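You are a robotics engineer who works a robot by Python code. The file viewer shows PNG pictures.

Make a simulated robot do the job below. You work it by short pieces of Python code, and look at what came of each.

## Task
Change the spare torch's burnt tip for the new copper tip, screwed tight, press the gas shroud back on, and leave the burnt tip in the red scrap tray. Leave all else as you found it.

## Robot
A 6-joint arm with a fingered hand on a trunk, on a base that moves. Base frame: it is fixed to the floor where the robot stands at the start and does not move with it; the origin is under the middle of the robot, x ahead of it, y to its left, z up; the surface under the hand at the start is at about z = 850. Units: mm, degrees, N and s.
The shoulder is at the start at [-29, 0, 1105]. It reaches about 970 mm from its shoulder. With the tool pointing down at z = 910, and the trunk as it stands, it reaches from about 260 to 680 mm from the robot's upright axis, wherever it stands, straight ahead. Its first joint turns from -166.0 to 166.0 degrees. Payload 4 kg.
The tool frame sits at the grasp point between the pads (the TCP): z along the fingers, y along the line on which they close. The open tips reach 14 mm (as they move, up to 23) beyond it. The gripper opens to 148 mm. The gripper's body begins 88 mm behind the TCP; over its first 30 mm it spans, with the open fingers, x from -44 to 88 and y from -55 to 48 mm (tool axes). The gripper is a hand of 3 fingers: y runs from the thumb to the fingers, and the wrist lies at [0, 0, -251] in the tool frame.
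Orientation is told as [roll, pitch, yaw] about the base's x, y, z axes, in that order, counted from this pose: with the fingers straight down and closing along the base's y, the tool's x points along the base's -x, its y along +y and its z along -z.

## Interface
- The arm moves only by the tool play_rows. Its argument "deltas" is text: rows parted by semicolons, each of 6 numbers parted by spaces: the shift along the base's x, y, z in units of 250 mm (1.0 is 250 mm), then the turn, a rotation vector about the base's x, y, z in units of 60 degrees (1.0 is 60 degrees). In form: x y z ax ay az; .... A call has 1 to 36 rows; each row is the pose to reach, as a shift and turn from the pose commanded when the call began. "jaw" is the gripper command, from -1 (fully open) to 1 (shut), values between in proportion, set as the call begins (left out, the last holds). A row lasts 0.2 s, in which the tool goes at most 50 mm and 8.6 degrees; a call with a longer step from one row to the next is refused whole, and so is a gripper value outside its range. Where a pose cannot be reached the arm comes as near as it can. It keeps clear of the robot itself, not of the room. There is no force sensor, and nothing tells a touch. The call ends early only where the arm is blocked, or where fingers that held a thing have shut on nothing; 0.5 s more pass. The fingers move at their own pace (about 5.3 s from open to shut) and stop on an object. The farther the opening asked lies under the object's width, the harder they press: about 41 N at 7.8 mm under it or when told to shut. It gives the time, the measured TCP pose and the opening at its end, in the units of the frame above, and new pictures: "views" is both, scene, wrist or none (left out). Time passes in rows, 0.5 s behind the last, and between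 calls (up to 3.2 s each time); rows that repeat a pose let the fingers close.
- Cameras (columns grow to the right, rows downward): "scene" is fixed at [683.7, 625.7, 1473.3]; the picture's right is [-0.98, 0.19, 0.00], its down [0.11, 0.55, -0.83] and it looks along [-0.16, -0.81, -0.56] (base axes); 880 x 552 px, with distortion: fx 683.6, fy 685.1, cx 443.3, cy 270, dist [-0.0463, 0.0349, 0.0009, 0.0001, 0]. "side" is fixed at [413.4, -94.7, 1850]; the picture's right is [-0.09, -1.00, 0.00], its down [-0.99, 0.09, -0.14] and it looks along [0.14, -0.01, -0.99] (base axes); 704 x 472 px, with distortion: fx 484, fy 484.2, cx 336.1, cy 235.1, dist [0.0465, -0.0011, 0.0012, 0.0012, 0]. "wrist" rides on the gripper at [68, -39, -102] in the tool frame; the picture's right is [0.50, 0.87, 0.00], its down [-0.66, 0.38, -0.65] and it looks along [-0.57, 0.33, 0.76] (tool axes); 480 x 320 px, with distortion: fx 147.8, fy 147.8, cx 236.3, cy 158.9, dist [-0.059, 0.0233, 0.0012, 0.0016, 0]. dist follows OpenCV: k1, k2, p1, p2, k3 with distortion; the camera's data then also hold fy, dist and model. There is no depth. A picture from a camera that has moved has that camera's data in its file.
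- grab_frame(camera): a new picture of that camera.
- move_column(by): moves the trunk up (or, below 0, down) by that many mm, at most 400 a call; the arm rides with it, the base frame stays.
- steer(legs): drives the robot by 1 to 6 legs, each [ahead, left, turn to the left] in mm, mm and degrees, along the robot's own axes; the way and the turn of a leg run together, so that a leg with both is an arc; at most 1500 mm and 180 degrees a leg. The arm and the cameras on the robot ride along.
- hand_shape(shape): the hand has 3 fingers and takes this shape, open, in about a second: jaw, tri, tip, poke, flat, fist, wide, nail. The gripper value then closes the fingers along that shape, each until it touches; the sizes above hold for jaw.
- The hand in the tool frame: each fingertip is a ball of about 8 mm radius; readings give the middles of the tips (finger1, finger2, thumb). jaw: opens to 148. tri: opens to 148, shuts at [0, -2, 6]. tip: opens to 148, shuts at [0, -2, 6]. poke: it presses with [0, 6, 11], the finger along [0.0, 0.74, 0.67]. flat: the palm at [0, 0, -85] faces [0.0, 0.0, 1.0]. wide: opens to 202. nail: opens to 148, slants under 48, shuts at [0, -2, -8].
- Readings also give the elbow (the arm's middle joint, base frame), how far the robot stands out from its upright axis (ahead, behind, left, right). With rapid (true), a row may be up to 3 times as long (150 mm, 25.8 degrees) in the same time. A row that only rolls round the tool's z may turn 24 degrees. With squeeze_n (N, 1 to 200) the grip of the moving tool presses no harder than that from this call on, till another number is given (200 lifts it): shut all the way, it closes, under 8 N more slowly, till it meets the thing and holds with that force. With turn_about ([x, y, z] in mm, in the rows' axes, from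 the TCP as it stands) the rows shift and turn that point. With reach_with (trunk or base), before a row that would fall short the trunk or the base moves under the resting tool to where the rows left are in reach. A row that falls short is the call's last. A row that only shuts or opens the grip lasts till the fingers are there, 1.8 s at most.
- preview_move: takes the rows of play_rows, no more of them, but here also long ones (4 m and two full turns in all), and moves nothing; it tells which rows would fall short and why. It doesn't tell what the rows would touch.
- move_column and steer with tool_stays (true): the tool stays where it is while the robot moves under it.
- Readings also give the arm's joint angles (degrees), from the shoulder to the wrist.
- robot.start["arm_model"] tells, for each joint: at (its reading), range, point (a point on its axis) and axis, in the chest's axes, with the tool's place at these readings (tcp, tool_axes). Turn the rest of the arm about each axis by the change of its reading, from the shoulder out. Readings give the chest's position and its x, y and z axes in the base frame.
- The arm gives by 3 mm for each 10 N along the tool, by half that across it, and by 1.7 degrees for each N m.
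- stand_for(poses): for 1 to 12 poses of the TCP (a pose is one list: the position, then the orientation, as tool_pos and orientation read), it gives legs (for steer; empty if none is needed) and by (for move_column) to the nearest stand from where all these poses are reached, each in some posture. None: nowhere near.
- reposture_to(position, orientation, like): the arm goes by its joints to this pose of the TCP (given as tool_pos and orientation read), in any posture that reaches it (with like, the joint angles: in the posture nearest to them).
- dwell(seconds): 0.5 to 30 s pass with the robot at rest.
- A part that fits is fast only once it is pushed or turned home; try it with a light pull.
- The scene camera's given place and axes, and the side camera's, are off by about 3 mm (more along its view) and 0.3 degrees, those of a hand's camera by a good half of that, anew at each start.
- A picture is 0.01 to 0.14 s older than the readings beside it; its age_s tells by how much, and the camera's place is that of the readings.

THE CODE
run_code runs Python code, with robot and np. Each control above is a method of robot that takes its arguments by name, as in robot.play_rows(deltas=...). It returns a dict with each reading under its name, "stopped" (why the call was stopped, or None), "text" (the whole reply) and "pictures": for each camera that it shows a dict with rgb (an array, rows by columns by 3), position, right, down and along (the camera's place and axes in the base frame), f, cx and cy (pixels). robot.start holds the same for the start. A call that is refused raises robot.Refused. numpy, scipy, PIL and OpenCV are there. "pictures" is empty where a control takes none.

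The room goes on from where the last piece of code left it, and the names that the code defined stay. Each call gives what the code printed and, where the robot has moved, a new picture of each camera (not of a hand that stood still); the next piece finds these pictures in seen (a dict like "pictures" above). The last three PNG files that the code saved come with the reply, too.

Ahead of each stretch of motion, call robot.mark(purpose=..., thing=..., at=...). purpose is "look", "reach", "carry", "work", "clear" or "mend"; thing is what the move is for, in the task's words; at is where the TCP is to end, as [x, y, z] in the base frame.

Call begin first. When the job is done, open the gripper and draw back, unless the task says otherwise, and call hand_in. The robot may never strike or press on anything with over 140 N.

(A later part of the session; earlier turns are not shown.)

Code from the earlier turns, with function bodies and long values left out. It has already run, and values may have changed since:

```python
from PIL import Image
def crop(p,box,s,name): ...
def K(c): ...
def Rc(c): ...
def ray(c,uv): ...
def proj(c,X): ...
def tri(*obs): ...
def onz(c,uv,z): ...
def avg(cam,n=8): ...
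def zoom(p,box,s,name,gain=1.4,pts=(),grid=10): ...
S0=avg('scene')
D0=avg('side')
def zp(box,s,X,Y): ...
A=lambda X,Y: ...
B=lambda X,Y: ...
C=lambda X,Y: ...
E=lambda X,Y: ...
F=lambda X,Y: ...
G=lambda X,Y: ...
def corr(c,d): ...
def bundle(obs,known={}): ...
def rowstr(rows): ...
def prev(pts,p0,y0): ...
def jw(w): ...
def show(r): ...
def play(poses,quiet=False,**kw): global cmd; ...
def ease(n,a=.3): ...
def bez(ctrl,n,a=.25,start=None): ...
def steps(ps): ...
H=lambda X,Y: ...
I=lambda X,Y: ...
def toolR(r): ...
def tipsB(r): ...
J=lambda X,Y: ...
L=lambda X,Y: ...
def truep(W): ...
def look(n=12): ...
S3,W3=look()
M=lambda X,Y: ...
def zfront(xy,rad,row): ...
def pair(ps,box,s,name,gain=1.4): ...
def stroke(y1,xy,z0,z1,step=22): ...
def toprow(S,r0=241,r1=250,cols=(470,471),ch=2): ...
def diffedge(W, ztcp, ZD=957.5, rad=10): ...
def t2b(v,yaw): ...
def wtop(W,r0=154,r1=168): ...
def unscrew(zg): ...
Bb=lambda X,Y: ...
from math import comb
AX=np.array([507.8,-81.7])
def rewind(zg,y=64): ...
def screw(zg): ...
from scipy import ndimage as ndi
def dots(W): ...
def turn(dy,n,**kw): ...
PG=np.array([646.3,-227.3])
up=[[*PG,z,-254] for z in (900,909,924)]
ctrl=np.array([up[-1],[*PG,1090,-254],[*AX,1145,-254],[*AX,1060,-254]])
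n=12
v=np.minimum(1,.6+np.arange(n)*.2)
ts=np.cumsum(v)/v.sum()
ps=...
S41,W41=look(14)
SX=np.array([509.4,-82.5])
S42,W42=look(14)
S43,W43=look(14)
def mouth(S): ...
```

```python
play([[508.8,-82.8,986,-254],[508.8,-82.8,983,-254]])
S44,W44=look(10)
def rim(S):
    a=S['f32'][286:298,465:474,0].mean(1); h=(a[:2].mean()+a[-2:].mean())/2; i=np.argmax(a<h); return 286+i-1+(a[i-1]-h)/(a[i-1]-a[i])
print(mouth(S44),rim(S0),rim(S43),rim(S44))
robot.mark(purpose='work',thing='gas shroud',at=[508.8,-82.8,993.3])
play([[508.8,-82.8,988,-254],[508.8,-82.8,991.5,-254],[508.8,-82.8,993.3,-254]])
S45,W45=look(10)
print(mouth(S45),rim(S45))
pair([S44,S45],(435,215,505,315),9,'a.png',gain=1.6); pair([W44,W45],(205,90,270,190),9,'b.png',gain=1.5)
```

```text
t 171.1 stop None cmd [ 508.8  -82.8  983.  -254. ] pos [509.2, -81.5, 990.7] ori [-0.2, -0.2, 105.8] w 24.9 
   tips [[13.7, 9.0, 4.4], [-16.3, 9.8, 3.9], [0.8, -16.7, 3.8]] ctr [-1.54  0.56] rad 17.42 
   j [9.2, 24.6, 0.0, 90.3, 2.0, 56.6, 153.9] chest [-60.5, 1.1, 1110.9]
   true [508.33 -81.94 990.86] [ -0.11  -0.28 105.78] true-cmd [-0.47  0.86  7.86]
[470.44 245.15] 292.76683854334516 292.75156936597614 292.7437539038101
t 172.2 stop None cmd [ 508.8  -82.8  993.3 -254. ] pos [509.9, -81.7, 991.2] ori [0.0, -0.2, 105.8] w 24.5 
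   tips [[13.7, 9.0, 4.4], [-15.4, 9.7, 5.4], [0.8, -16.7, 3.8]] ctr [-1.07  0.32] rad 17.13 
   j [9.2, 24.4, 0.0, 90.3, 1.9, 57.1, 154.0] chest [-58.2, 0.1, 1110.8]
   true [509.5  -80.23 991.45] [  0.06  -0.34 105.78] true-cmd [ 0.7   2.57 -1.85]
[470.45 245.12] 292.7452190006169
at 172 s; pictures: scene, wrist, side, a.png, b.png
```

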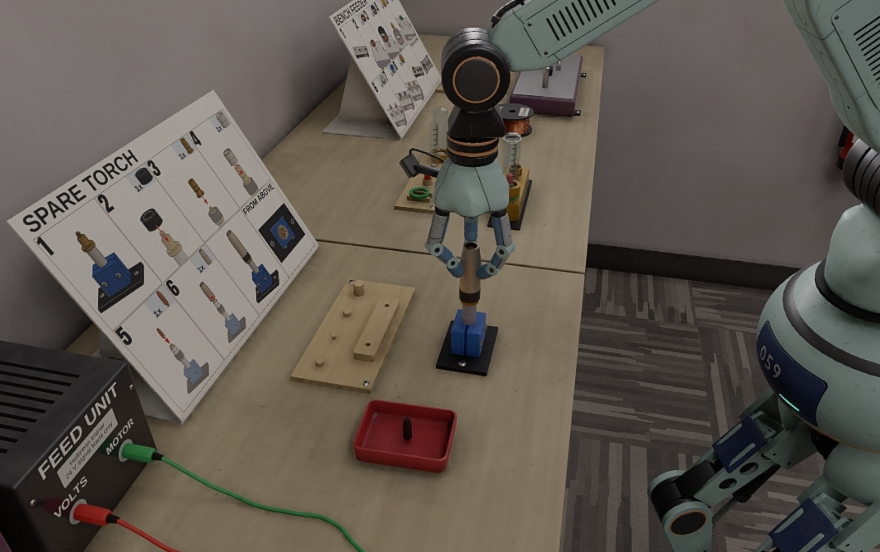

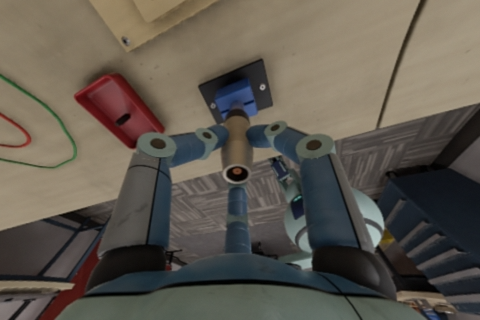

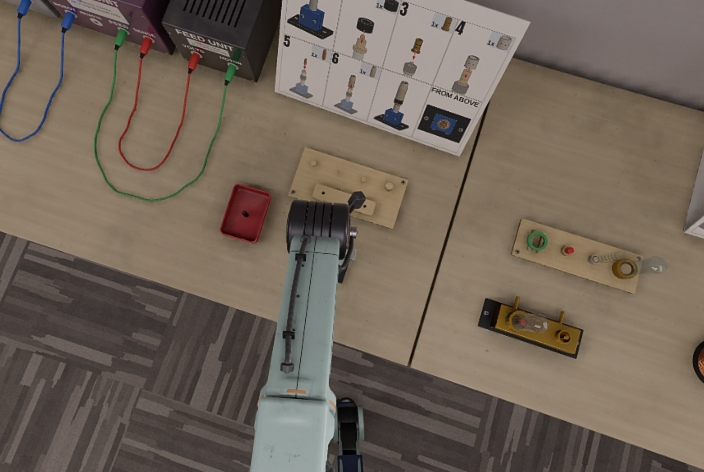

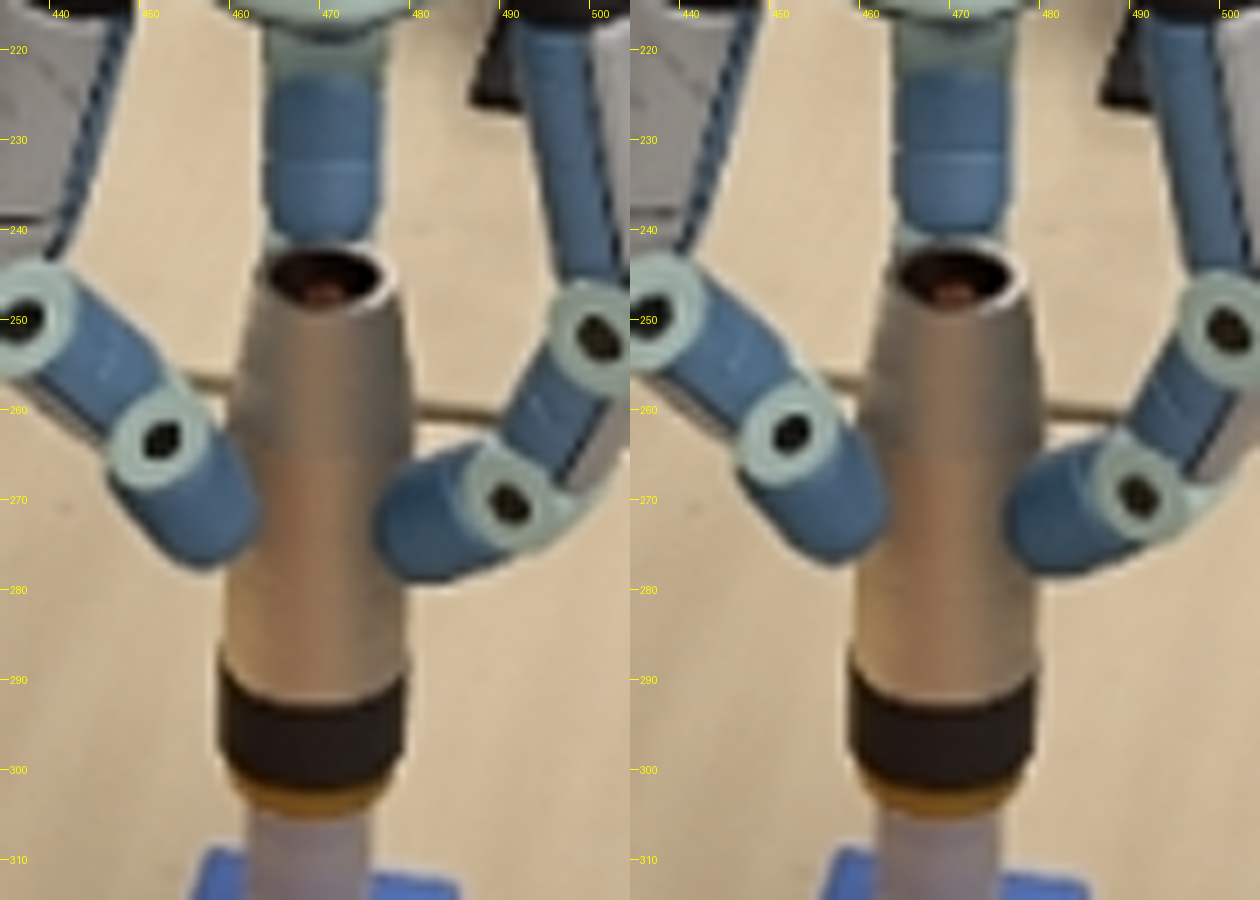

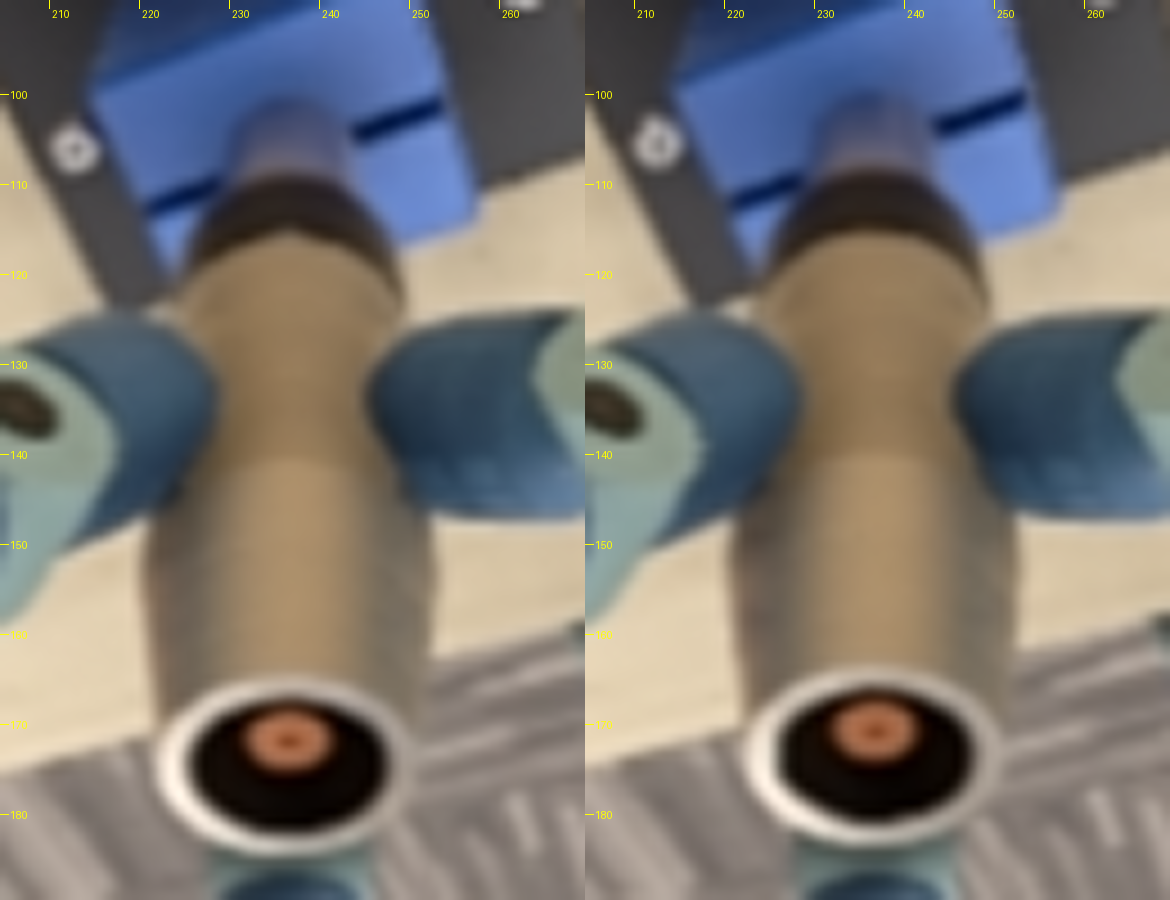

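```python
robot.mark(purpose='clear',thing='gas shroud',at=[390,-100,1160])
first=[[508.6,-82.6,992,-254],[508.6,-82.6,992.5,-254],[508.5,-82.5,999,-254],[508.5,-82.5,1014,-254],[508.5,-82.5,1034,-254]]
ctrl=np.array([first[-1],[508.5,-82.5,1135,-254],[390,-100,1160,-254]])
n=10; v=np.minimum(1,(1-(np.arange(n)+.5)/n)/.3+.1); ts=np.cumsum(v)/v.sum()
ps=first+[sum(comb(2,i)*t**i*(1-t)**(2-i)*ctrl[i] for i in range(3)) for t in ts]; print(steps(ps))
play(ps,jaw=-1)
S46=avg('scene',8); D46=avg('side',8)
print(mouth(S0),mouth(S46),rim(S0),rim(S46))
pair([S0,S46],(280,225,520,485),3,'a.png',gain=1.5); pair([D0,D46],(205,130,425,300),3,'b.png',gain=1.4)
Image.fromarray(np.clip(np.abs(S46['f32']-S0['f32'])*4,0,255).astype(np.uint8)).save('c.png')
```

```text
(15, np.float64(22.90832708540845), np.float64(5.684341886080802e-14))
t 175.7 stop None cmd [ 390. -100. 1160. -254.] pos [390.8, -97.1, 1158.1] ori [-0.1, -0.1, 105.8] w 147.7 
   tips [[71.0, 41.5, 6.1], [-71.2, 40.8, 5.6], [-0.1, -81.3, 6.1]] ctr [0.1  0.57] rad 81.87 
   j [14.9, -0.5, 0.0, 98.7, 2.5, 73.6, 148.6] chest [-58.3, 0.1, 1110.9]
[470.89 245.11] [470.99 244.83] 292.76683854334516 292.7509428032684
at 176 s; pictures: scene, wrist, side, a.png, b.png, c.png
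```

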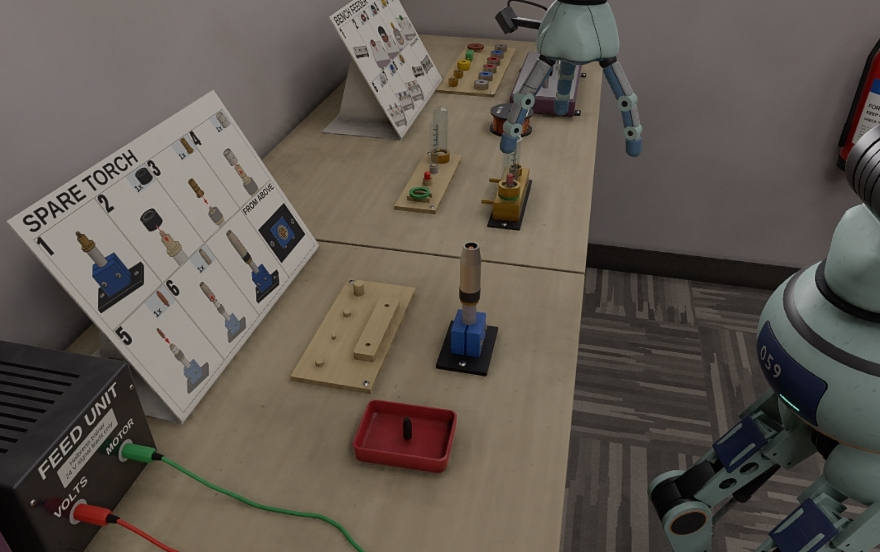

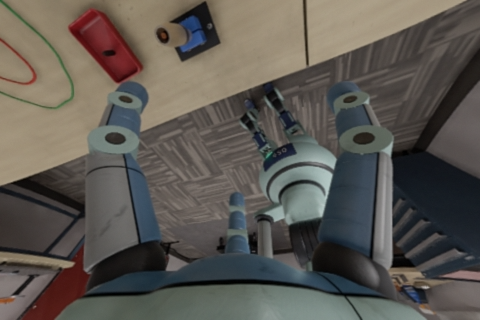

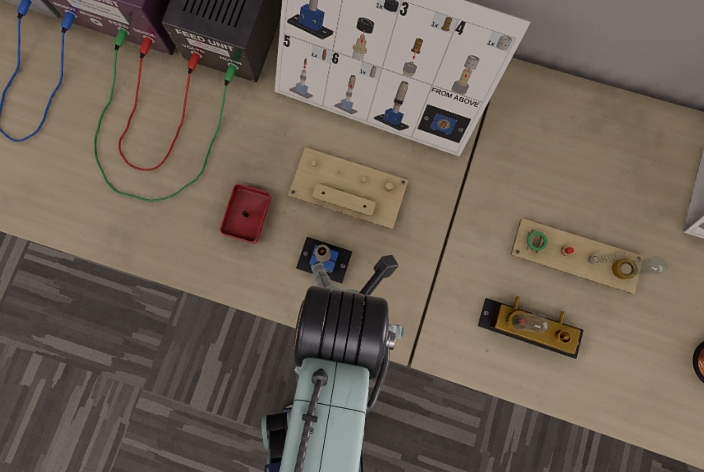

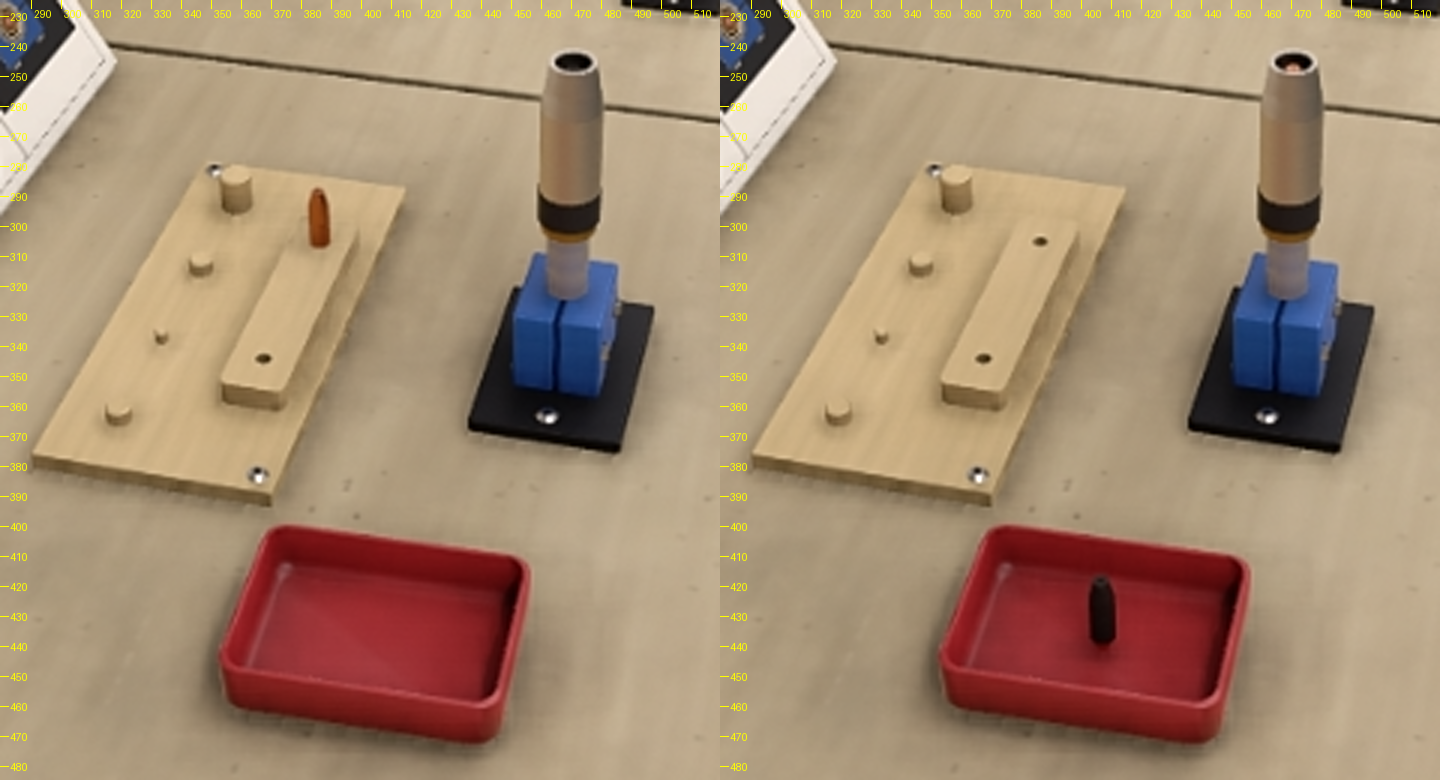

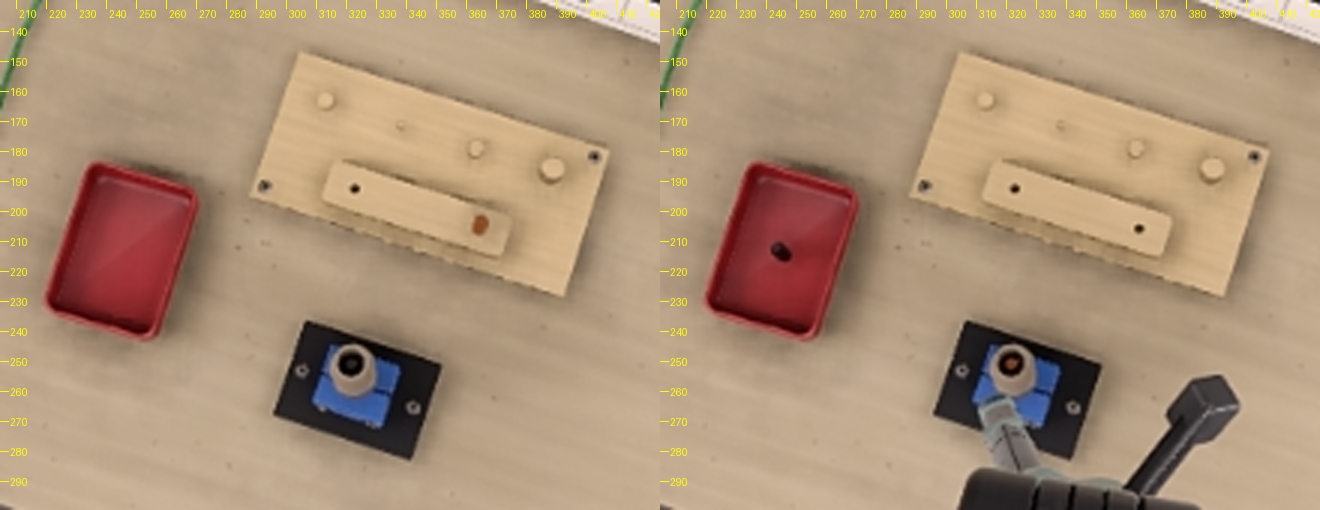

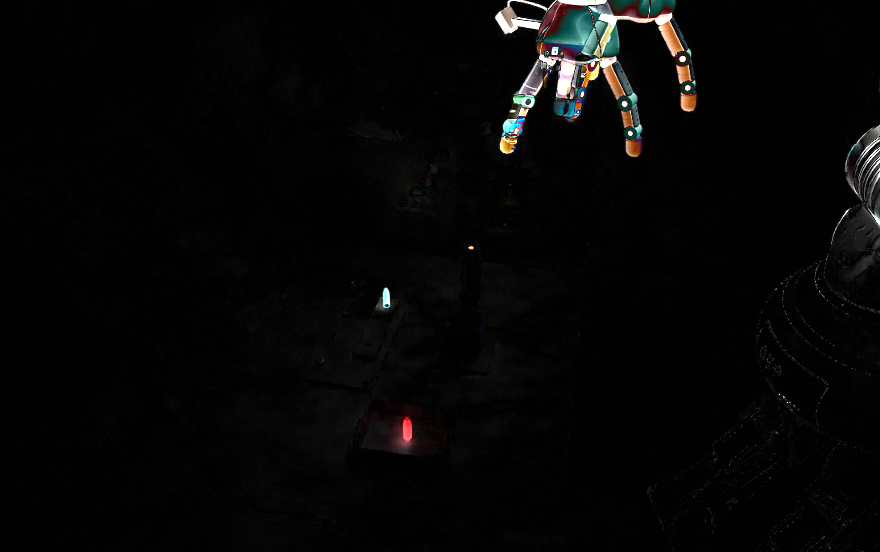

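Request:
hand_in()

```text
Handed in.
```

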